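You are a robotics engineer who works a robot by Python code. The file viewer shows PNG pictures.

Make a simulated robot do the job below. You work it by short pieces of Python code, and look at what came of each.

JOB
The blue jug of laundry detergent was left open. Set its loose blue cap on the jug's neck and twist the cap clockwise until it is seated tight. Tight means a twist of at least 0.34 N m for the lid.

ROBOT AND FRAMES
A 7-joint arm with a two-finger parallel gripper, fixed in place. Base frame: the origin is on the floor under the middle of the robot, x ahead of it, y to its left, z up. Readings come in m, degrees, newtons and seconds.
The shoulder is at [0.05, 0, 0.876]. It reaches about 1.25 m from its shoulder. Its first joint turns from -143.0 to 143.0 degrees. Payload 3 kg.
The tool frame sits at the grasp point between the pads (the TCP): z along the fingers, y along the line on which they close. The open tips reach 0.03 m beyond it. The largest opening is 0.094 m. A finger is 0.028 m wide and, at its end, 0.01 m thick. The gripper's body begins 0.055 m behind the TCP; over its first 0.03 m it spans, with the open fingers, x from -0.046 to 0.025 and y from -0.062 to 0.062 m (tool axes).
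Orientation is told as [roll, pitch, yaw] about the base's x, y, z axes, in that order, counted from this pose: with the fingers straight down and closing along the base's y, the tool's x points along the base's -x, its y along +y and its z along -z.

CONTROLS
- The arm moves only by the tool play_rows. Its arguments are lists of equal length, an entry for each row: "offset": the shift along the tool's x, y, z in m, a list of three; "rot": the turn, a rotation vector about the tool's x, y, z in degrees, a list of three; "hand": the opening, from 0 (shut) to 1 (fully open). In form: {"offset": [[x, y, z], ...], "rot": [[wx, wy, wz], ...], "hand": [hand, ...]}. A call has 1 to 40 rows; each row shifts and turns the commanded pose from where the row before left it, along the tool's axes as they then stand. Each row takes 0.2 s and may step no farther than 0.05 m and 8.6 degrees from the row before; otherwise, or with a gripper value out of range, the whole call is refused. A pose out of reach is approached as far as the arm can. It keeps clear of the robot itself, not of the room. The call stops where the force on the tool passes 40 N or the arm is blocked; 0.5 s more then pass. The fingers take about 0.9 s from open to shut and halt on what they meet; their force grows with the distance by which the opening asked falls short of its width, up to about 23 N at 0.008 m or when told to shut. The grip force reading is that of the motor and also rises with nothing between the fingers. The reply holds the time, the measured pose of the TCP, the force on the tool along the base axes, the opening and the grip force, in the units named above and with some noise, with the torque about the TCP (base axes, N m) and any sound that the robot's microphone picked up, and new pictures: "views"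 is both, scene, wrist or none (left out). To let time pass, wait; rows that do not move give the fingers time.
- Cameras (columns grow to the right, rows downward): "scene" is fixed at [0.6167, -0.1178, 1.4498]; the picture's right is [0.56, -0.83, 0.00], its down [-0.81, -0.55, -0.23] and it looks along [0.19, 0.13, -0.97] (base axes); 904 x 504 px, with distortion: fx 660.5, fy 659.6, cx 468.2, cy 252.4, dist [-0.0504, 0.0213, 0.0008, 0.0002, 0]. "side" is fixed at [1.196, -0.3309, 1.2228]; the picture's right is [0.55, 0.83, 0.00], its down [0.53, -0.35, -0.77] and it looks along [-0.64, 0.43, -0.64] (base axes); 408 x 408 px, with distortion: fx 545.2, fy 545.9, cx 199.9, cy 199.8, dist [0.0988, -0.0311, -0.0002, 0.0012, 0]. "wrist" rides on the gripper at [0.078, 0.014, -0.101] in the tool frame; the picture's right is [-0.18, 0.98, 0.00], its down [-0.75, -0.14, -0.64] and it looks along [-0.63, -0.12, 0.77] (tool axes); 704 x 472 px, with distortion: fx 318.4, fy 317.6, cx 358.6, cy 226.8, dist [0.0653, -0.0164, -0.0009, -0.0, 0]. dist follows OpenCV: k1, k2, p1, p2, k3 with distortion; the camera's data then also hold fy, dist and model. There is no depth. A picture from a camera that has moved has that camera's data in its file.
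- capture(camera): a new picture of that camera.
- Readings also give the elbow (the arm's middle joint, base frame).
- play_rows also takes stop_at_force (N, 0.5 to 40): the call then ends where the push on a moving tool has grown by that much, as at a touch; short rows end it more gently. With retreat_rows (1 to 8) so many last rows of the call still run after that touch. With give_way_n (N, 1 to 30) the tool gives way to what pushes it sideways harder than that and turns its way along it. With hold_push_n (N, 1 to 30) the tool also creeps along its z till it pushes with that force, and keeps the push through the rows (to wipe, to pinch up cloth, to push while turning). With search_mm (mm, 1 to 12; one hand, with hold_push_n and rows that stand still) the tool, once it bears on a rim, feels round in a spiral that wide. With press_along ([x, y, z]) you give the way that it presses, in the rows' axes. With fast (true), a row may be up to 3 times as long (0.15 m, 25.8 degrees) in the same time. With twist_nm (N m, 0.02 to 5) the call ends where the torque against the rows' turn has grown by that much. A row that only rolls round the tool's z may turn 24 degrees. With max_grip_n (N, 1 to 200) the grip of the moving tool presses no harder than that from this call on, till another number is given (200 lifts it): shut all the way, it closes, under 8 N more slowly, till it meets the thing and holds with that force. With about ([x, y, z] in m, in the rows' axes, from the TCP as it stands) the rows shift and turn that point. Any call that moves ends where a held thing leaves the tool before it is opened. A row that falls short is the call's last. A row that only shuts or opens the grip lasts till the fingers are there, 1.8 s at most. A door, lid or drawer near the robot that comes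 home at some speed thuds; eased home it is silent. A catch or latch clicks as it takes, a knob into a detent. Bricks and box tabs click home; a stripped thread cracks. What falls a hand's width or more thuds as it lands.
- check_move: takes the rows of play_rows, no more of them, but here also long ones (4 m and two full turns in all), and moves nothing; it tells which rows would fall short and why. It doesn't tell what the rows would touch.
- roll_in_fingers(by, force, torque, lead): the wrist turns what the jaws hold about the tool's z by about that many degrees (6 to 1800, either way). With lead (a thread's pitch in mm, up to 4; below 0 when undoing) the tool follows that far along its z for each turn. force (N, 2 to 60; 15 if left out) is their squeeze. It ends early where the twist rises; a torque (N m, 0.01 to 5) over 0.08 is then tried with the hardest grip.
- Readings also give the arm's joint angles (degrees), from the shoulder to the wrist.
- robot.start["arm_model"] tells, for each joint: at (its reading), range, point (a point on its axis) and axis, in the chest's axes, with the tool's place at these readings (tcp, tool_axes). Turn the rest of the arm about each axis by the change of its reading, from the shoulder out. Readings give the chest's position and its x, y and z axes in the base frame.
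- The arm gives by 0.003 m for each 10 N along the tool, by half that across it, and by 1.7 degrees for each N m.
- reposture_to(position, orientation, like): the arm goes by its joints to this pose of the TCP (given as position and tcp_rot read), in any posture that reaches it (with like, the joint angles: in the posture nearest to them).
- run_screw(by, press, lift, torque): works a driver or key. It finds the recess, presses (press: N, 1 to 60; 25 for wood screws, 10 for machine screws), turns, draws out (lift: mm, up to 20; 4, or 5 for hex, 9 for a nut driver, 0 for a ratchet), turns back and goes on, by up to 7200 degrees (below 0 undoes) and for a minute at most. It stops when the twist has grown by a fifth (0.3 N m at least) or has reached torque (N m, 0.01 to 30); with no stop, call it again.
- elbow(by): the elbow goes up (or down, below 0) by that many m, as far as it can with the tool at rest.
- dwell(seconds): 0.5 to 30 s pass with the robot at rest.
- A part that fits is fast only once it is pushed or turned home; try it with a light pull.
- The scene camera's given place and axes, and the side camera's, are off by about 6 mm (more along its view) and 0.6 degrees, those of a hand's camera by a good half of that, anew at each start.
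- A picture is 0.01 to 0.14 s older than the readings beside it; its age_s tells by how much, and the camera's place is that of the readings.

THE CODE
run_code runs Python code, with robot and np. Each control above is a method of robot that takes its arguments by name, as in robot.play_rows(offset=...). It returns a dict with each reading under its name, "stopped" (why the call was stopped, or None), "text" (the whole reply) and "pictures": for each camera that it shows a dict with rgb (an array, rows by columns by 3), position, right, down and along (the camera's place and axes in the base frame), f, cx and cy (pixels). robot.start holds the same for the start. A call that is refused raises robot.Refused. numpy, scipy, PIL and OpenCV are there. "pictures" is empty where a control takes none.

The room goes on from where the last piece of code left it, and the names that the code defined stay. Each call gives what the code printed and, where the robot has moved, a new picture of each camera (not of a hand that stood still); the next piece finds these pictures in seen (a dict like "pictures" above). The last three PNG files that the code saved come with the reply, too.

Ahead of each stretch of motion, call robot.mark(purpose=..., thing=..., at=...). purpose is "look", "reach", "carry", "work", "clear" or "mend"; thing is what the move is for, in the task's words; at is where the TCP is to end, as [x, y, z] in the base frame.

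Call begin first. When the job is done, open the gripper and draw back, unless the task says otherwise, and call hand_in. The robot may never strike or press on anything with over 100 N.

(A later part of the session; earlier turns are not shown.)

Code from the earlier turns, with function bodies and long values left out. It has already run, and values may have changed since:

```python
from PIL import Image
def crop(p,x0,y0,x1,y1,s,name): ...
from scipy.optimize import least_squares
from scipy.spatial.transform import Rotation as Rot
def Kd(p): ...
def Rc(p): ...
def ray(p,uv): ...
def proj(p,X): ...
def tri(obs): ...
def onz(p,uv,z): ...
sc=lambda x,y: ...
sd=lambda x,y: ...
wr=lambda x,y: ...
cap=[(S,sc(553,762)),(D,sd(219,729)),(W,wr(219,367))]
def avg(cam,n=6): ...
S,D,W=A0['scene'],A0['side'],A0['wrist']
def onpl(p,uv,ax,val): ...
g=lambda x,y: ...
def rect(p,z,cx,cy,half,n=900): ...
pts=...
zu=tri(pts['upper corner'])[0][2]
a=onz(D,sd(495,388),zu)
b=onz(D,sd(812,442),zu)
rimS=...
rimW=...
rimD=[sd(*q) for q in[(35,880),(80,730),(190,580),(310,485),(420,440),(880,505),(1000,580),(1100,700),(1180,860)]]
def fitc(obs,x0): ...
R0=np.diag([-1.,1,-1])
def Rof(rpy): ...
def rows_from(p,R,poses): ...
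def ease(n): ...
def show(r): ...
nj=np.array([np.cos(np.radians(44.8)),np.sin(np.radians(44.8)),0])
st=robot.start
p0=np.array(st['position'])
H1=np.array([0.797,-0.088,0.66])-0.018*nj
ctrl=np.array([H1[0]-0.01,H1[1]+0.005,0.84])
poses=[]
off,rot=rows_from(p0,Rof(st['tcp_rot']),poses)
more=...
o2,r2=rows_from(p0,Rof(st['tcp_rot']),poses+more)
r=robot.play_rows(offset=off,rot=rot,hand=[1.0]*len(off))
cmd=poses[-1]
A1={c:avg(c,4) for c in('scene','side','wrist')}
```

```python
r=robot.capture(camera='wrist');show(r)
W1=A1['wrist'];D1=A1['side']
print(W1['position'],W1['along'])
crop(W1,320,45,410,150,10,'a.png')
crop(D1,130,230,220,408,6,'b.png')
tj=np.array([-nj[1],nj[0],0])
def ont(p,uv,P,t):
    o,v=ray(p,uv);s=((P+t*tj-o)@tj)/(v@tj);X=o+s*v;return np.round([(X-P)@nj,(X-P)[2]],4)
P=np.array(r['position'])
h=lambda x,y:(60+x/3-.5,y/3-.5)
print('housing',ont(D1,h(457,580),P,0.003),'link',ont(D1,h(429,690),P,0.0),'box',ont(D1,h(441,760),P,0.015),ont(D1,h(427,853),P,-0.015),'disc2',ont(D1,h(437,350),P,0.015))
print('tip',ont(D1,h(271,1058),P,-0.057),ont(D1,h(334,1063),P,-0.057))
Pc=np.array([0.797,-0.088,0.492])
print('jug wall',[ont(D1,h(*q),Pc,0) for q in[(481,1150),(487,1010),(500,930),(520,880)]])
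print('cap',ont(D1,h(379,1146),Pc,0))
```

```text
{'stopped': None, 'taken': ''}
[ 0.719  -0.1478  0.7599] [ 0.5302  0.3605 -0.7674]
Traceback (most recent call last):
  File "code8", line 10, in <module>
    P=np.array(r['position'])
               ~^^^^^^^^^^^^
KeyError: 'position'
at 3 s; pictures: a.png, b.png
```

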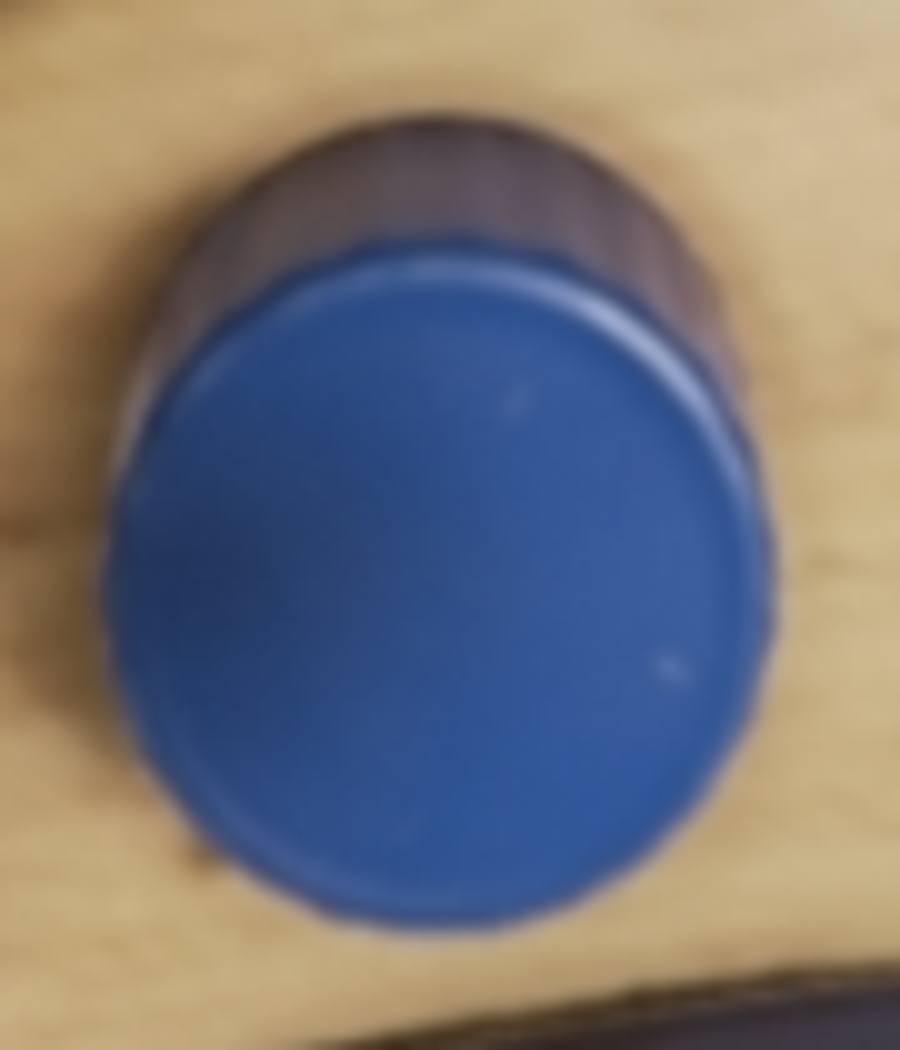

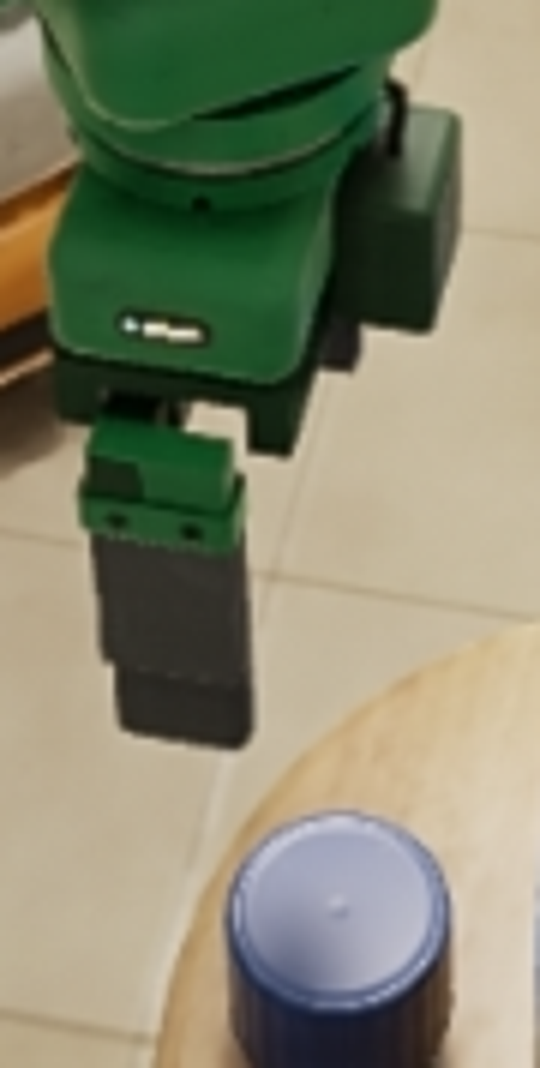

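```python
Rs=Rof(st['tcp_rot']);cam_t=Rs.T@(W['position']-p0);cam_R=Rc(W)@Rs
print(cam_t,cam_R)
def tcp_of(p):
    R=Rc(p).T@cam_R; return p['position']-R@cam_t,R
def rpy(R): return Rot.from_matrix(R@R0.T).as_euler('xyz',degrees=True).round(2)
P,Rr=tcp_of(W1);print(P,rpy(Rr))
h=lambda x,y:(60+x/3-.5,y/3-.5)
print('housing',ont(D1,h(457,580),P,0.003),'link',ont(D1,h(429,690),P,0.0),'box',ont(D1,h(441,760),P,0.015),ont(D1,h(427,853),P,-0.015),'disc2',ont(D1,h(437,350),P,0.015))
print('tip',ont(D1,h(270,1056),P,-0.057),ont(D1,h(334,1064),P,-0.057))
Pc=np.array([0.797,-0.088,0.492])
print('jug wall',[ont(D1,h(*q),Pc,0) for q in[(481,1150),(487,1010),(500,930),(520,880)]])
print('cap',ont(D1,h(379,1146),Pc,0))
w1=lambda x,y:(320+x/10-.5,45+y/10-.5)
capW1=[w1(*q) for q in[(103,590),(125,470),(200,345),(310,268),(440,240),(570,258),(690,345),(755,455),(778,570),(755,720),(670,848),(560,915),(440,937),(320,912),(215,845),(130,730)]]
capS=[sc(*q) for q in[(461,762),(487,697),(553,670),(620,697),(646,762),(619,827),(553,854),(487,827)]]
capD=[sd(*q) for q in[(107,731),(140,660),(219,631),(298,661),(331,731),(298,803),(219,832),(140,803)]]
capW=[wr(*q) for q in[(140,358),(165,312),(215,294),(272,318),(300,375),(280,420),(228,441),(168,415)]]
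for nm,o in dict(W1S=[(W1,capW1),(S,capS)],W1D=[(W1,capW1),(D,capD)],W1W=[(W1,capW1),(W,capW)],all=[(W1,capW1),(W,capW),(S,capS),(D,capD)]).items(): print(nm,fitc(o,[.797,-.088,.487,.028]))
w2=lambda x,y:(x/2-.5,y/2-.5)
print(tri(pts['label top']+[(W1,w2(940,408))]),tri(pts['label bot']+[(W1,w2(909,334))]),tri(pts['step']+[(W1,w2(699,473))]),tri(pts['knot']+[(W1,w1(205,852))]))
xc=fitc([(W1,capW1),(D,capD)],[.797,-.088,.487,.028])[0]
for z in(.44,.445,.45,.455): print(z,np.linalg.norm(onz(W1,w1(440,112),z)[:2]-xc[:2]))
```

```text
[ 0.07767702  0.01323559 -0.1017    ] [[-1.81763954e-01  9.83341927e-01  7.20799787e-04]
 [-7.53438693e-01 -1.38796824e-01 -6.42701780e-01]
 [-6.31895562e-01 -1.17363095e-01  7.66116116e-01]]
[ 0.78331302 -0.10262317  0.65804383] [ 0.23  0.08 44.48]
housing [0.0522 0.1944] link [0.0427 0.1414] box [0.0448 0.0896] [0.0451 0.0665] disc2 [0.0419 0.2816]
tip [-0.0142 -0.0271] [ 0.0138 -0.0249]
jug wall [array([0.0494, 0.006 ]), array([0.0497, 0.1166]), array([0.054 , 0.1731]), array([0.0614, 0.2069])]
cap [-0.0023 -0.0069]
W1S (array([ 0.80157227, -0.0860968 ,  0.46715507,  0.0297578 ]), np.float64(0.0016236630153974069))
W1D (array([ 0.7952532 , -0.08991312,  0.48627002,  0.02832836]), np.float64(0.00046637824646958317))
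W1W (array([ 0.79741374, -0.08883106,  0.48125802,  0.02870328]), np.float64(0.0011003544251434792))
all (array([ 0.79666702, -0.08853961,  0.48557604,  0.02817171]), np.float64(0.0018770984935152755))
(array([0.79499191, 0.00965948, 0.55195748]), [array([-0.8,  0.3]), array([-0.3, -0.4]), array([-1.6,  1.4])]) (array([0.7941515 , 0.00974169, 0.49420088]), [array([-0.9,  0.5]), array([-0.3, -0.3]), array([-1.7,  1.6])]) (array([ 0.85085969, -0.06626413,  0.58638163]), [array([0.2, 1.2]), array([0.6, 0.3]), array([0.5, 1.2])]) (array([ 0.84557415, -0.08460147,  0.43493944]), [array([0.9, 0.9]), array([ 0.2, -0.7]), array([0.3, 2.2])])
0.44 0.02759634716247884
0.445 0.028659240238768202
0.45 0.029722350690640352
0.455 0.03078565599843537
at 3 s; pictures: none, as the robot has not moved
```

```python
def line(p,R,q,Q,n):
    rv=Rot.from_matrix(R.T@Q).as_rotvec()
    return [(np.array(p)+(np.array(q)-p)*s,R@Rot.from_rotvec(rv*s).as_matrix()) for s in ease(n)]
C=np.array([0.7955,-0.0895,0.487])
tgt=C+[0,0,0.045]-0.004*nj
poses=line(cmd[0],cmd[1],tgt,Rof([0,0,44.8]),7)
off,rot=rows_from(cmd[0],cmd[1],poses)
robot.mark(purpose="reach",thing="blue cap",at=C.tolist())
r=robot.play_rows(offset=off,rot=rot,hand=np.linspace(0.97,0.85,7).tolist())
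show(r);cmd=poses[-1];print(cmd[0]);r2=r
A2={c:avg(c,4) for c in('side','wrist')}
W2,D2=A2['wrist'],A2['side']
P,Rr=tcp_of(W2);print(P,rpy(Rr))
crop(D2,90,150,330,408,4,'b.png')
crop(W2,220,90,520,300,4,'c.png')
```

```text
{'stopped': None, 'time_s': 4.9, 'position': [0.7937, -0.0938, 0.5342], 'tcp_rot': [0.0, 0.0, 44.7], 'force': [0.5, 0.6, 0.2], 'wrist_torque': [-0.03, -0.01, 0.01], 'width': 0.0813, 'grasp_force': 0.0, 'joint angles': [-0.9, 29.9, 5.9, 11.1, 0.0, 15.3, -55.5], 'elbow': [0.6274, -0.0627, 0.9831], "joints allow a turn about the tool's z of": [240.0, -130.0]}
[ 0.79266172 -0.09231854  0.532     ]
[ 0.79287474 -0.09321972  0.53122879] [1.200e-01 3.000e-02 4.464e+01]
at 5 s; pictures: scene, wrist, side, b.png, c.png
```

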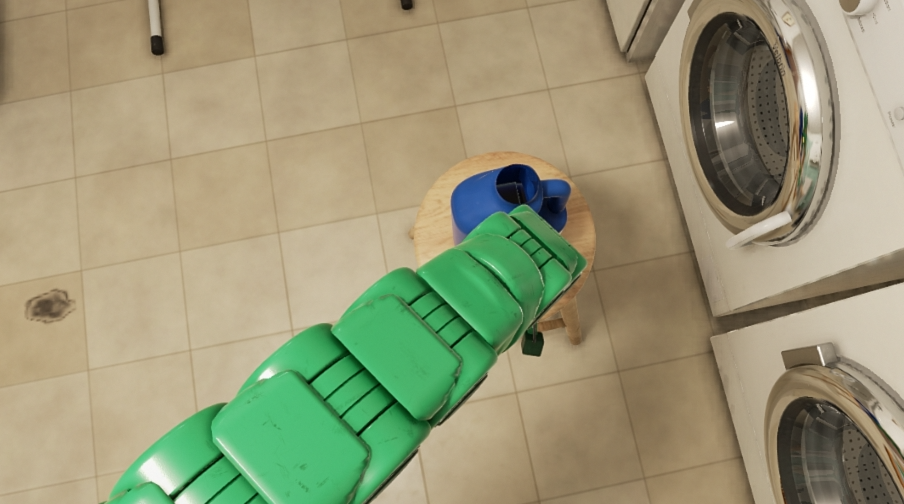

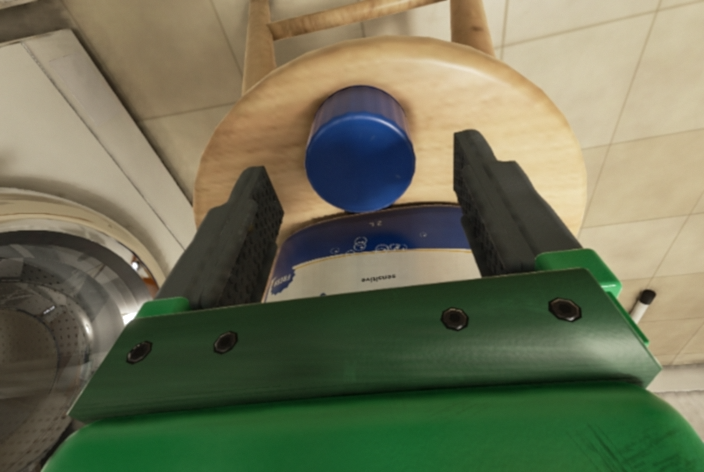

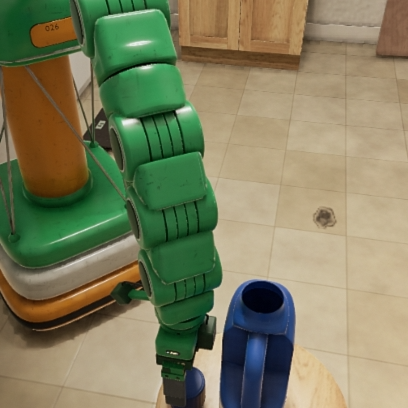

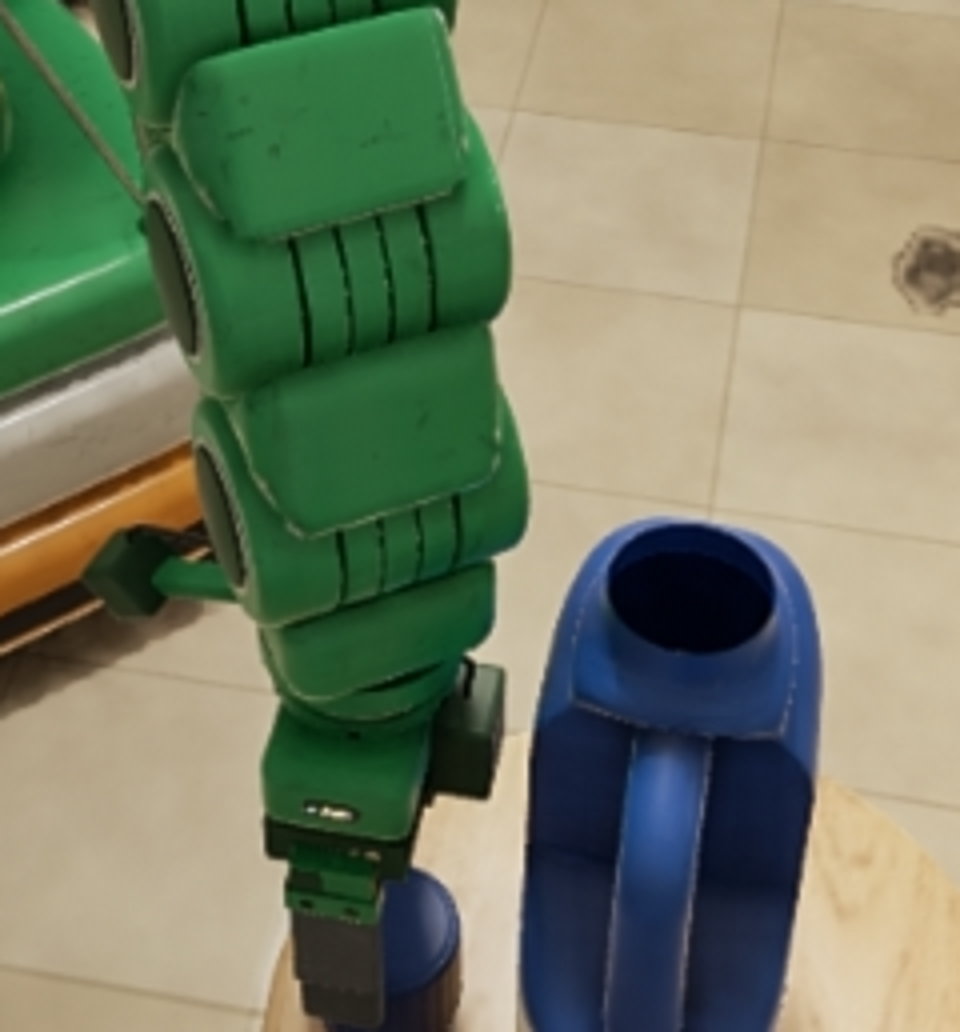

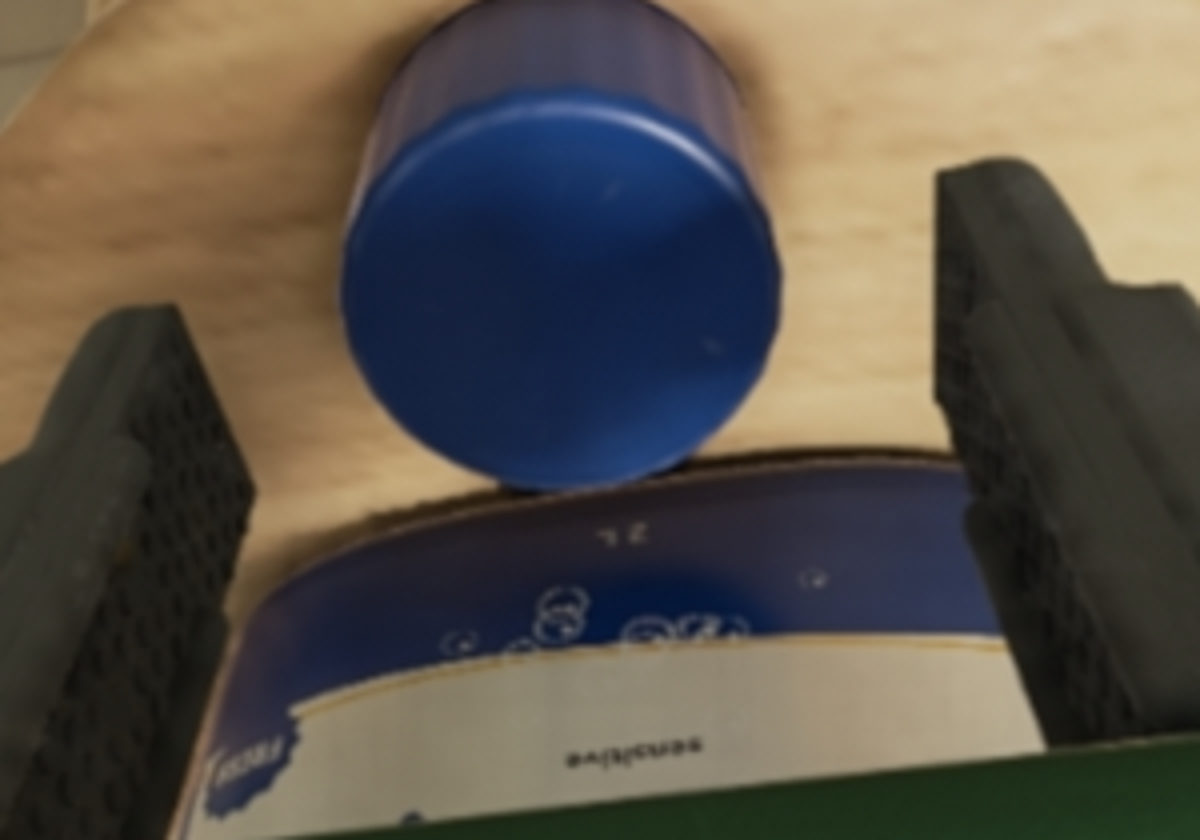

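```python
w3=lambda x,y:(220+x/4-.5,90+y/4-.5)
P2,R2=tcp_of(W2)
def tool_cam(p,dx=np.zeros(6)):
    M=Rot.from_rotvec(dx[3:]).as_matrix()@cam_R
    q=dict(p);q.update(position=cam_t+dx[:3],right=M[0],down=M[1],along=M[2]);return q
T=tool_cam(W2)
tips=[w3(937,170),w3(935,402),w3(176,304),w3(256,492)]
for z in(0.027,0.03): print(z,[onz(T,uv,z).round(4) for uv in tips])
capW2=[w3(*q) for q in[(340,290),(358,205),(420,130),(490,95),(560,88),(640,100),(720,155),(765,220),(783,280),(768,355),(715,437),(640,481),(560,493),(480,478),(400,425),(355,355)]]
for nm,o in dict(W12=[(W1,capW1),(W2,capW2)],W2D=[(W2,capW2),(D,capD)],W012=[(W1,capW1),(W2,capW2),(W,capW)]).items():
    x,e=fitc(o,[.797,-.088,.487,.028]);print(nm,x,e,R2.T@(x[:3]-P2))
h2=lambda x,y:(90+x/4-.5,150+y/4-.5)
print('tip',ont(D2,h2(304,1014),P2,-0.0507),ont(D2,h2(383,1023),P2,-0.0507),'cap',ont(D2,h(379,1146),P2,(C-P2)@tj))
print('box',ont(D2,h2(504,675),P2,0.015),'wall',ont(D2,h2(527,780),P2,0.0))
```

```text
0.027 [array([0.0153, 0.0421, 0.027 ]), array([-0.0141,  0.0422,  0.027 ]), array([ 0.0149, -0.0421,  0.027 ]), array([-0.0123, -0.0422,  0.027 ])]
0.03 [array([0.0138, 0.0427, 0.03  ]), array([-0.0162,  0.0429,  0.03  ]), array([ 0.0134, -0.0434,  0.03  ]), array([-0.0144, -0.0435,  0.03  ])]
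W12 [ 0.79470337 -0.09163099  0.48957673  0.02816331] 0.0006969064062504824 [-0.00244031 -0.00024526  0.04165029]
W2D [ 0.79603974 -0.09113154  0.48772057  0.02831358] 0.0008380923397729864 [-0.00374315 -0.00083292  0.04350446]
W012 [ 0.79775396 -0.08932202  0.48201397  0.02903232] 0.0012018715408577063 [-0.00623746 -0.0007623   0.04920986]
tip [-0.0131 -0.0246] [ 0.0155 -0.0207] cap [ 0.0043 -0.0462]
box [0.0448 0.0946] wall [0.0561 0.06  ]
at 5 s; pictures: none, as the robot has not moved
```

```python
tgt=cmd[0]+0.0037*nj-0.0004*tj+[0,0,-0.046]
poses=line(cmd[0],cmd[1],tgt,cmd[1],5)
off,rot=rows_from(cmd[0],cmd[1],poses)
robot.mark(purpose="reach",thing="blue cap",at=tgt.tolist())
r=robot.play_rows(offset=off,rot=rot,hand=[0.85,0.83,0.81,0.79,0.77],stop_at_force=6)
show(r);cmd=poses[-1];print(cmd[0])
if not r['stopped']:
    r=robot.play_rows(offset=[[0,0,0]],rot=[[0,0,0]],hand=[0]);show(r)
r3=r
A3={c:avg(c,4) for c in('side','wrist')}
W3,D3=A3['wrist'],A3['side']
P3,R3=tcp_of(W3);print(P3,rpy(R3))
crop(D3,90,150,330,408,4,'b.png')
crop(W3,220,90,520,320,4,'c.png')
```

```text
{'stopped': None, 'time_s': 7.2, 'position': [0.7973, -0.0908, 0.4868], 'tcp_rot': [0.1, 0.1, 44.7], 'force': [0.7, 0.0, 1.1], 'wrist_torque': [-0.01, 0.02, -0.01], 'width': 0.0724, 'grasp_force': 0.0, 'joint angles': [-0.5, 32.2, 5.2, 9.3, 1.7, 15.5, -55.6], 'elbow': [0.626, -0.0564, 0.9361], "joints allow a turn about the tool's z of": [240.0, -130.0]}
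[ 0.79556898 -0.08999522  0.486     ]
{'stopped': None, 'time_s': 8.2, 'position': [0.797, -0.0906, 0.4864], 'tcp_rot': [0.1, 0.1, 44.7], 'force': [-0.5, -0.1, -0.2], 'mean force': [-0.04, 0.11, 0.36], 'wrist_torque': [-0.01, -0.03, 0.03], 'width': 0.058, 'grasp_force': 22.8, 'joint angles': [-0.5, 32.2, 5.2, 9.3, 1.7, 15.5, -55.6], 'elbow': [0.626, -0.0564, 0.9361], "joints allow a turn about the tool's z of": [240.0, -130.0]}
[ 0.79488361 -0.09089597  0.48477429] [ 0.21  0.13 44.59]
at 8 s; pictures: scene, wrist, side, b.png, c.png
```

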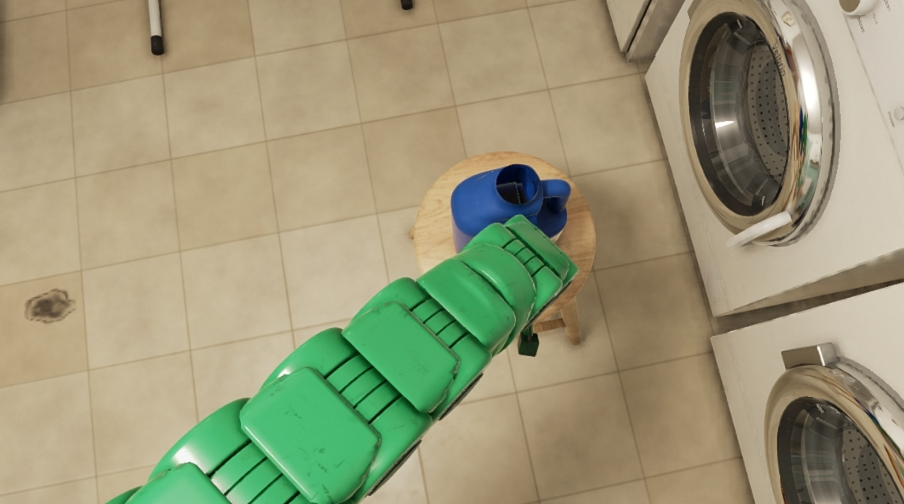

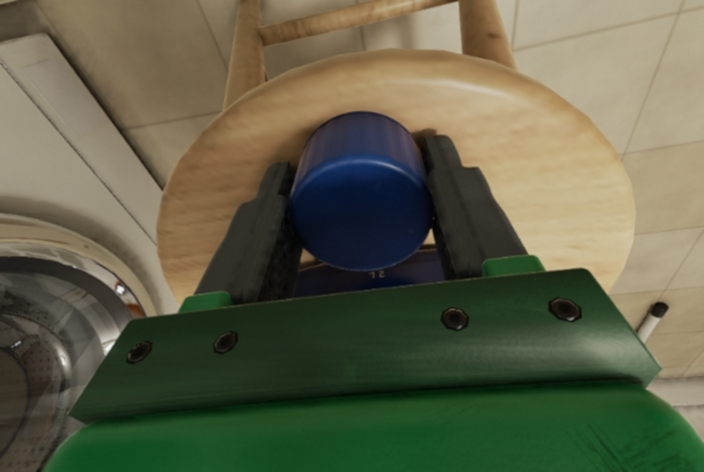

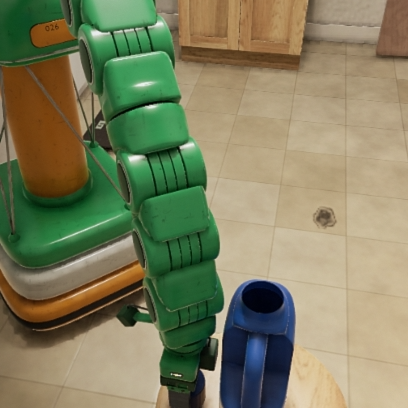

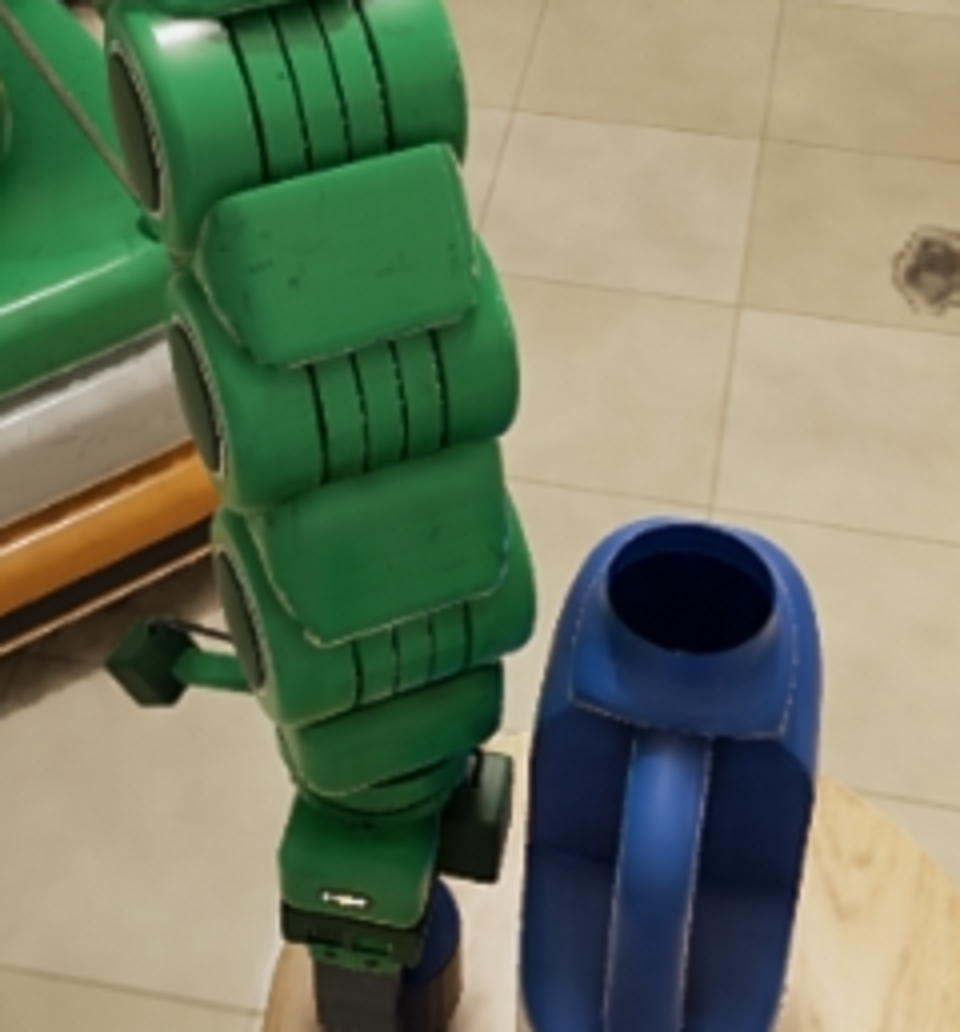

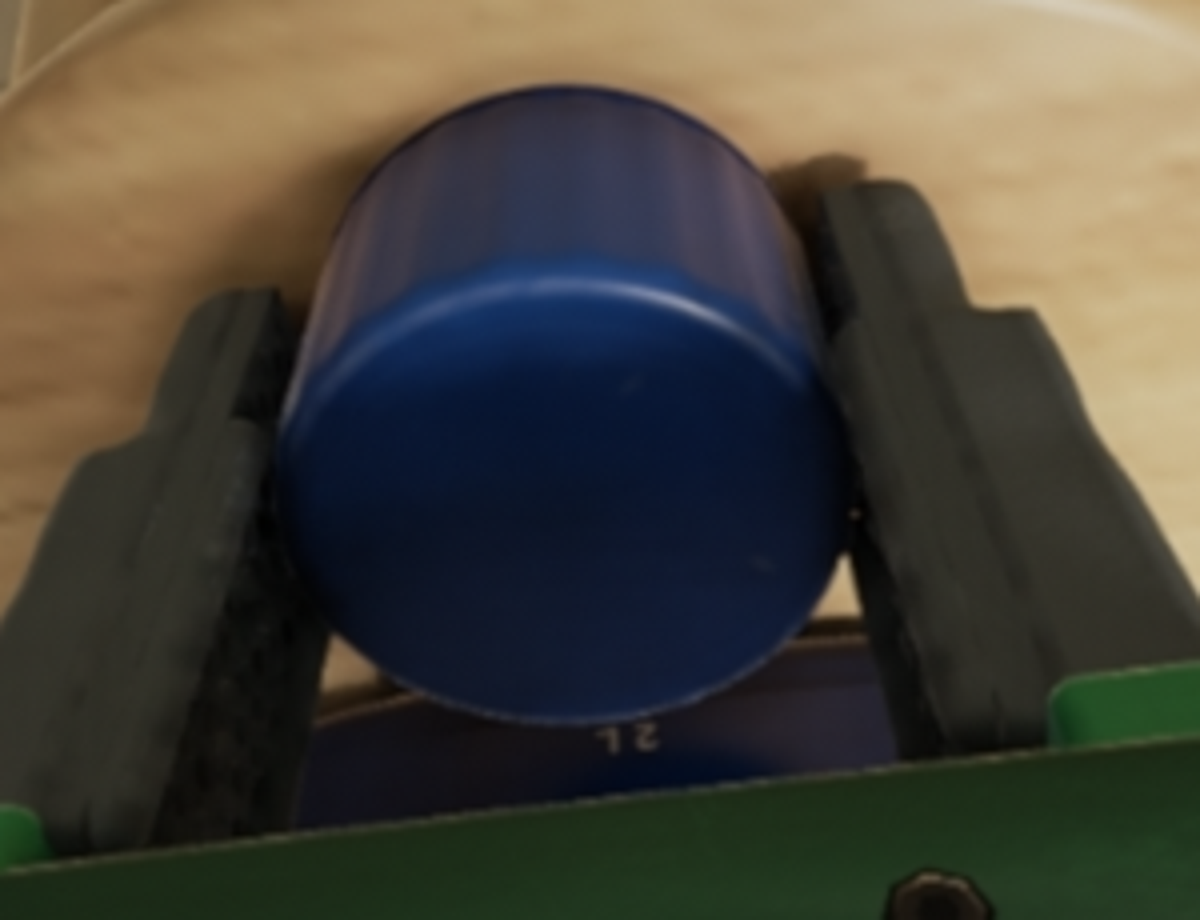

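```python
T=tool_cam(W3)
top3=[w3(*q) for q in[(275,470),(295,400),(370,315),(460,272),(550,256),(650,265),(740,298),(815,360),(853,450),(840,560),(790,640),(700,700),(570,726),(450,707),(360,655),(300,575)]]
bot3=[w3(*q) for q in[(335,230),(375,168),(430,122),(500,92),(565,84),(640,94),(710,127),(765,175)]]
def fit_r(p,L,rad,x0):
    f=lambda x:[np.linalg.norm(onz(p,uv,x[2])[:2]-x[:2])-rad for uv in L]
    s=least_squares(f,x0);return s.x.round(4),np.std(s.fun).round(5)
for rad in(0.0283,0.029):print(rad,fit_r(T,top3,rad,[0,0,0]),fit_r(T,bot3,rad,[0,0,.04]))
N=np.array([0.866,-0.0195,0.7007])
from scipy.interpolate import BSpline
a=cmd[0];end=N+[0,0,0.060]
cp=np.array([a,a+[0,0,0.03]-0.004*nj,a+[0,0,0.09]-0.025*nj,a+[0,0,0.22]-0.02*nj,a+[0,0,0.295]-0.0*nj,end+[0,0,0.022]-0.02*nj,end])
kn=np.r_[[0]*3,np.linspace(0,1,len(cp)-2),[1]*3];sp=BSpline(kn,cp,3)(np.linspace(0,1,2000))
L=np.r_[0,np.cumsum(np.linalg.norm(np.diff(sp,axis=0),axis=1))]
n=19;ss=ease(n)*L[-1]
dy=np.array([0,0,2,5,7.5]+[8.4]*11+[6,3,0.5]);dy*= (158-44.8)/dy.sum()
yaws=44.8+np.cumsum(dy)
poses=[(np.array([np.interp(s,L,sp[:,i]) for i in range(3)]),Rof([0,0,y])) for s,y in zip(ss,yaws)]
for (q,Q),y in zip(poses,yaws): print(round((q-N)@nj,3),q[2].round(3),round(y))
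off,rot=rows_from(cmd[0],cmd[1],poses);print(np.linalg.norm(off,axis=1).max(),dy.max())
print(robot.check_move(offset=off,rot=rot,hand=[0]*n)['text'])
```

```text
0.0283 (array([ 0.0012,  0.    , -0.0055]), np.float64(0.00042)) (array([0.0024, 0.0003, 0.0299]), np.float64(7e-05))
0.029 (array([-0.0007, -0.0003, -0.0031]), np.float64(0.00043)) (array([ 0.0005, -0.    ,  0.0331]), np.float64(7e-05))
-0.101 0.498 45
-0.104 0.512 45
-0.108 0.528 47
-0.112 0.547 52
-0.116 0.568 59
-0.119 0.59 67
-0.121 0.614 75
-0.121 0.639 83
-0.12 0.664 92
-0.118 0.689 100
-0.115 0.714 108
-0.108 0.738 116
-0.096 0.758 124
-0.078 0.771 132
-0.058 0.777 141
-0.039 0.778 149
-0.022 0.774 155
-0.009 0.768 158
0.0 0.761 158
0.025327170059584556 8.169072164948453
every row is in reach
at 8 s; pictures: scene, wrist, side
```

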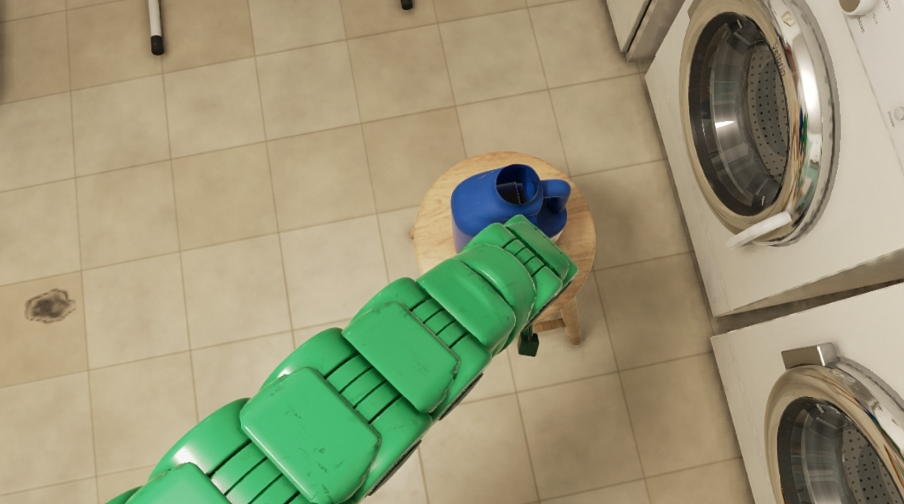

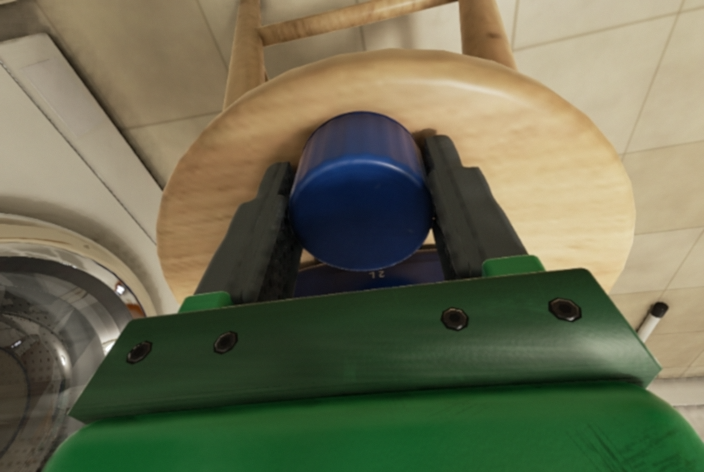

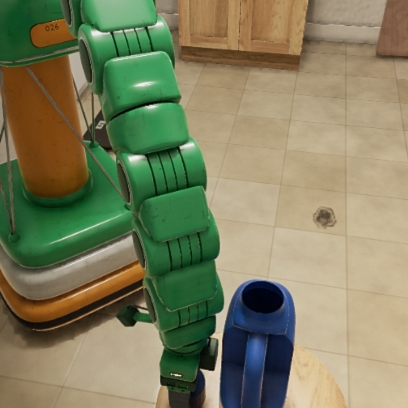

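```python
robot.mark(purpose="carry",thing="blue cap",at=(N+[0,0,0.025]).tolist())
r=robot.play_rows(offset=off,rot=rot,hand=[0]*n);show(r);cmd=poses[-1];print(cmd[0]);r4=r
A4={c:avg(c,5) for c in('side','wrist','scene')}
W4,D4=A4['wrist'],A4['side']
P4,R4=tcp_of(W4);print(P4,rpy(R4))
crop(D4,200,190,340,350,7,'b.png')
crop(W4,220,50,520,290,4,'c.png')
```

```text
{'stopped': None, 'time_s': 12.4, 'position': [0.8653, -0.0203, 0.7701], 'tcp_rot': [-0.3, -0.3, 158.2], 'force': [-3.8, -0.9, 25.6], 'wrist_torque': [0.29, 0.01, 0.01], 'width': 0.058, 'grasp_force': 22.8, 'joint angles': [8.3, 25.3, -4.8, 7.9, 2.8, 24.2, -158.0], 'elbow': [0.6256, -0.0234, 1.1391], "joints allow a turn about the tool's z of": [340.0, -20.0]}
[ 0.866  -0.0195  0.7607]
[ 0.86508923 -0.02378777  0.76848655] [ -0.27  -0.24 158.05]
at 12 s; pictures: scene, wrist, side, b.png, c.png
```

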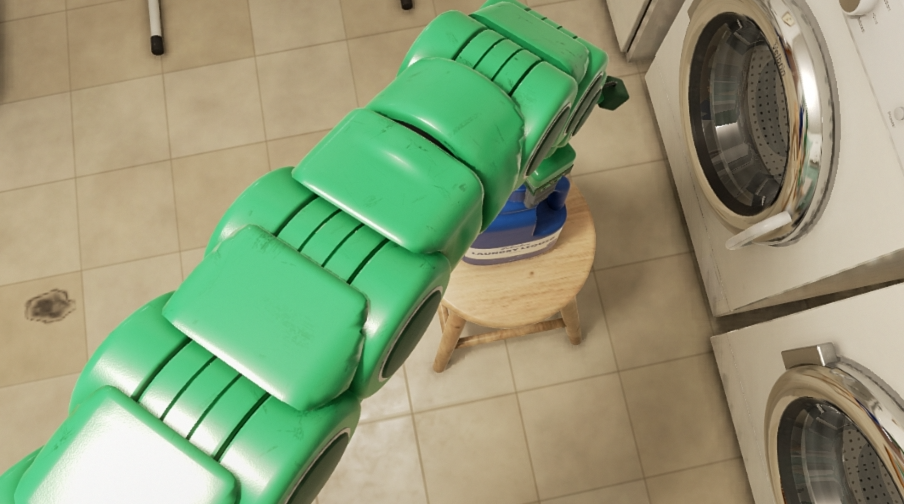

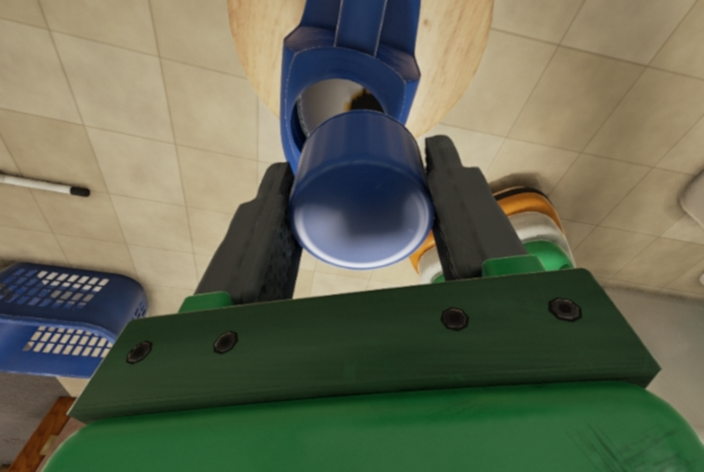

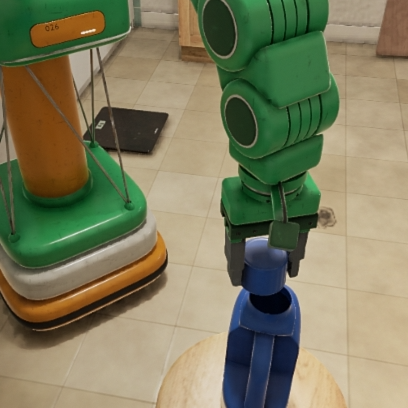

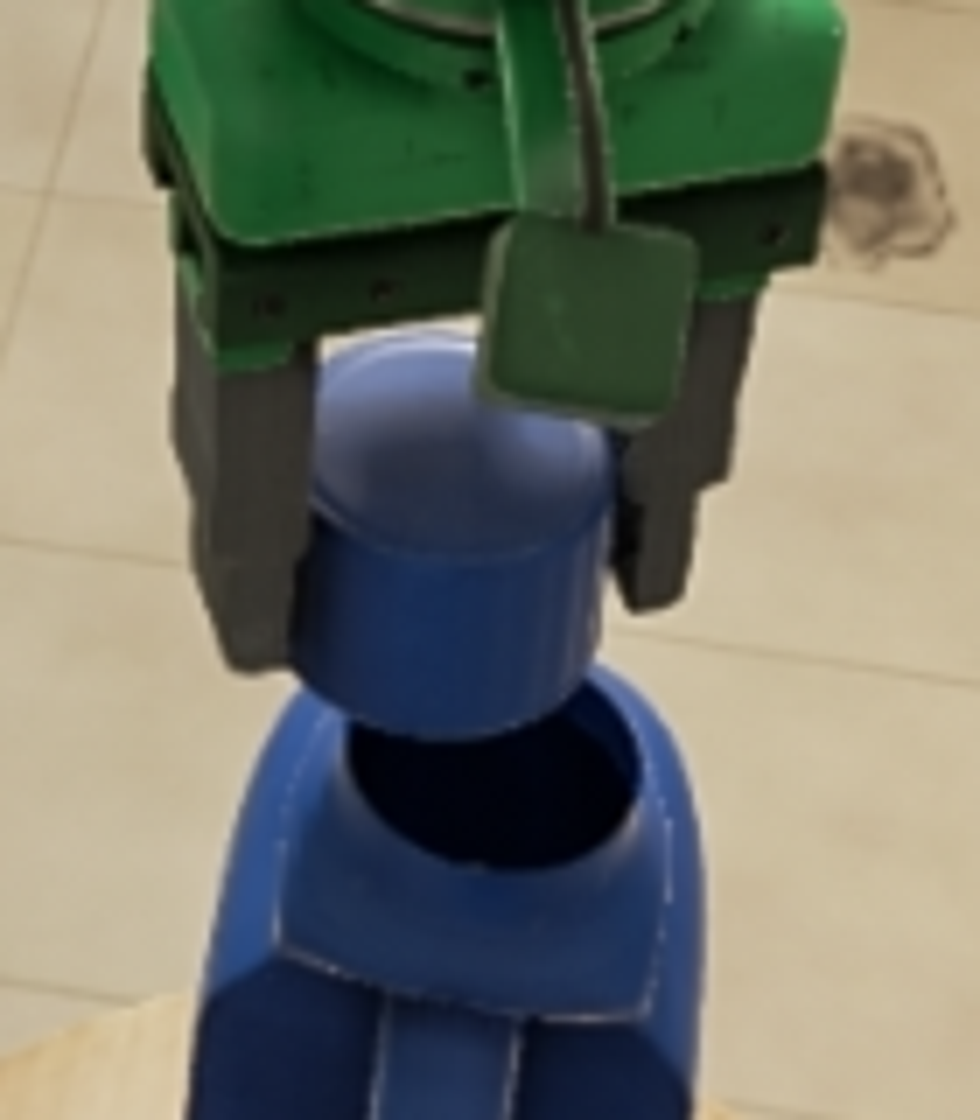

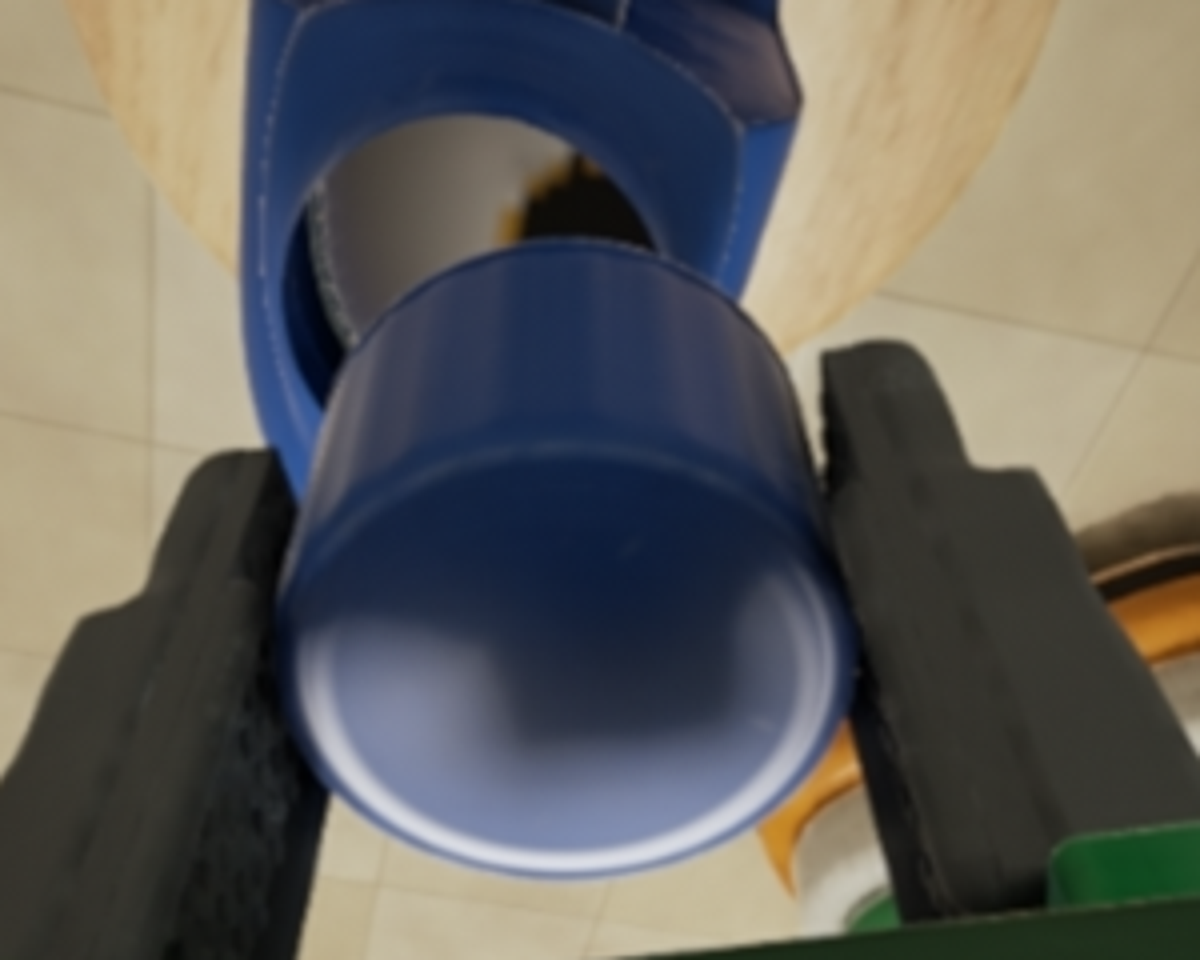

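```python
print(r['text'])
def pair(a,b,box,s,name):
    ims=[Image.fromarray(np.asarray(p['rgb']).astype(np.uint8)).crop(box) for p in(a,b)]
    ims=[np.asarray(i.resize((i.width*s,i.height*s),Image.BICUBIC)) for i in ims]
    Image.fromarray(np.hstack(ims)).save(name)
pair(S,A4['scene'],(440,150,600,300),5,'a.png')
pair(D,D4,(205,250,325,408),6,'b.png')
crop(W4,220,0,520,200,4,'c.png')
```

```text
time_s: 12.4
position: [0.8653, -0.0203, 0.7701]
tcp_rot: [-0.3, -0.3, 158.2]
force: [-3.8, -0.9, 25.6]
wrist_torque: [0.29, 0.01, 0.01]
width: 0.058
grasp_force: 22.8
joint angles: [8.3, 25.3, -4.8, 7.9, 2.8, 24.2, -158.0]
elbow: [0.6256, -0.0234, 1.1391]
joints allow a turn about the tool's z of: [340.0, -20.0]
chest position: [-0.0011, -0.0009, 0.961]
chest axes: [[1.0, 0.0004, 0.0002], [-0.0004, 1.0, 0.0], [-0.0002, 0.0, 1.0]]
at 12 s; pictures: a.png, b.png, c.png
```

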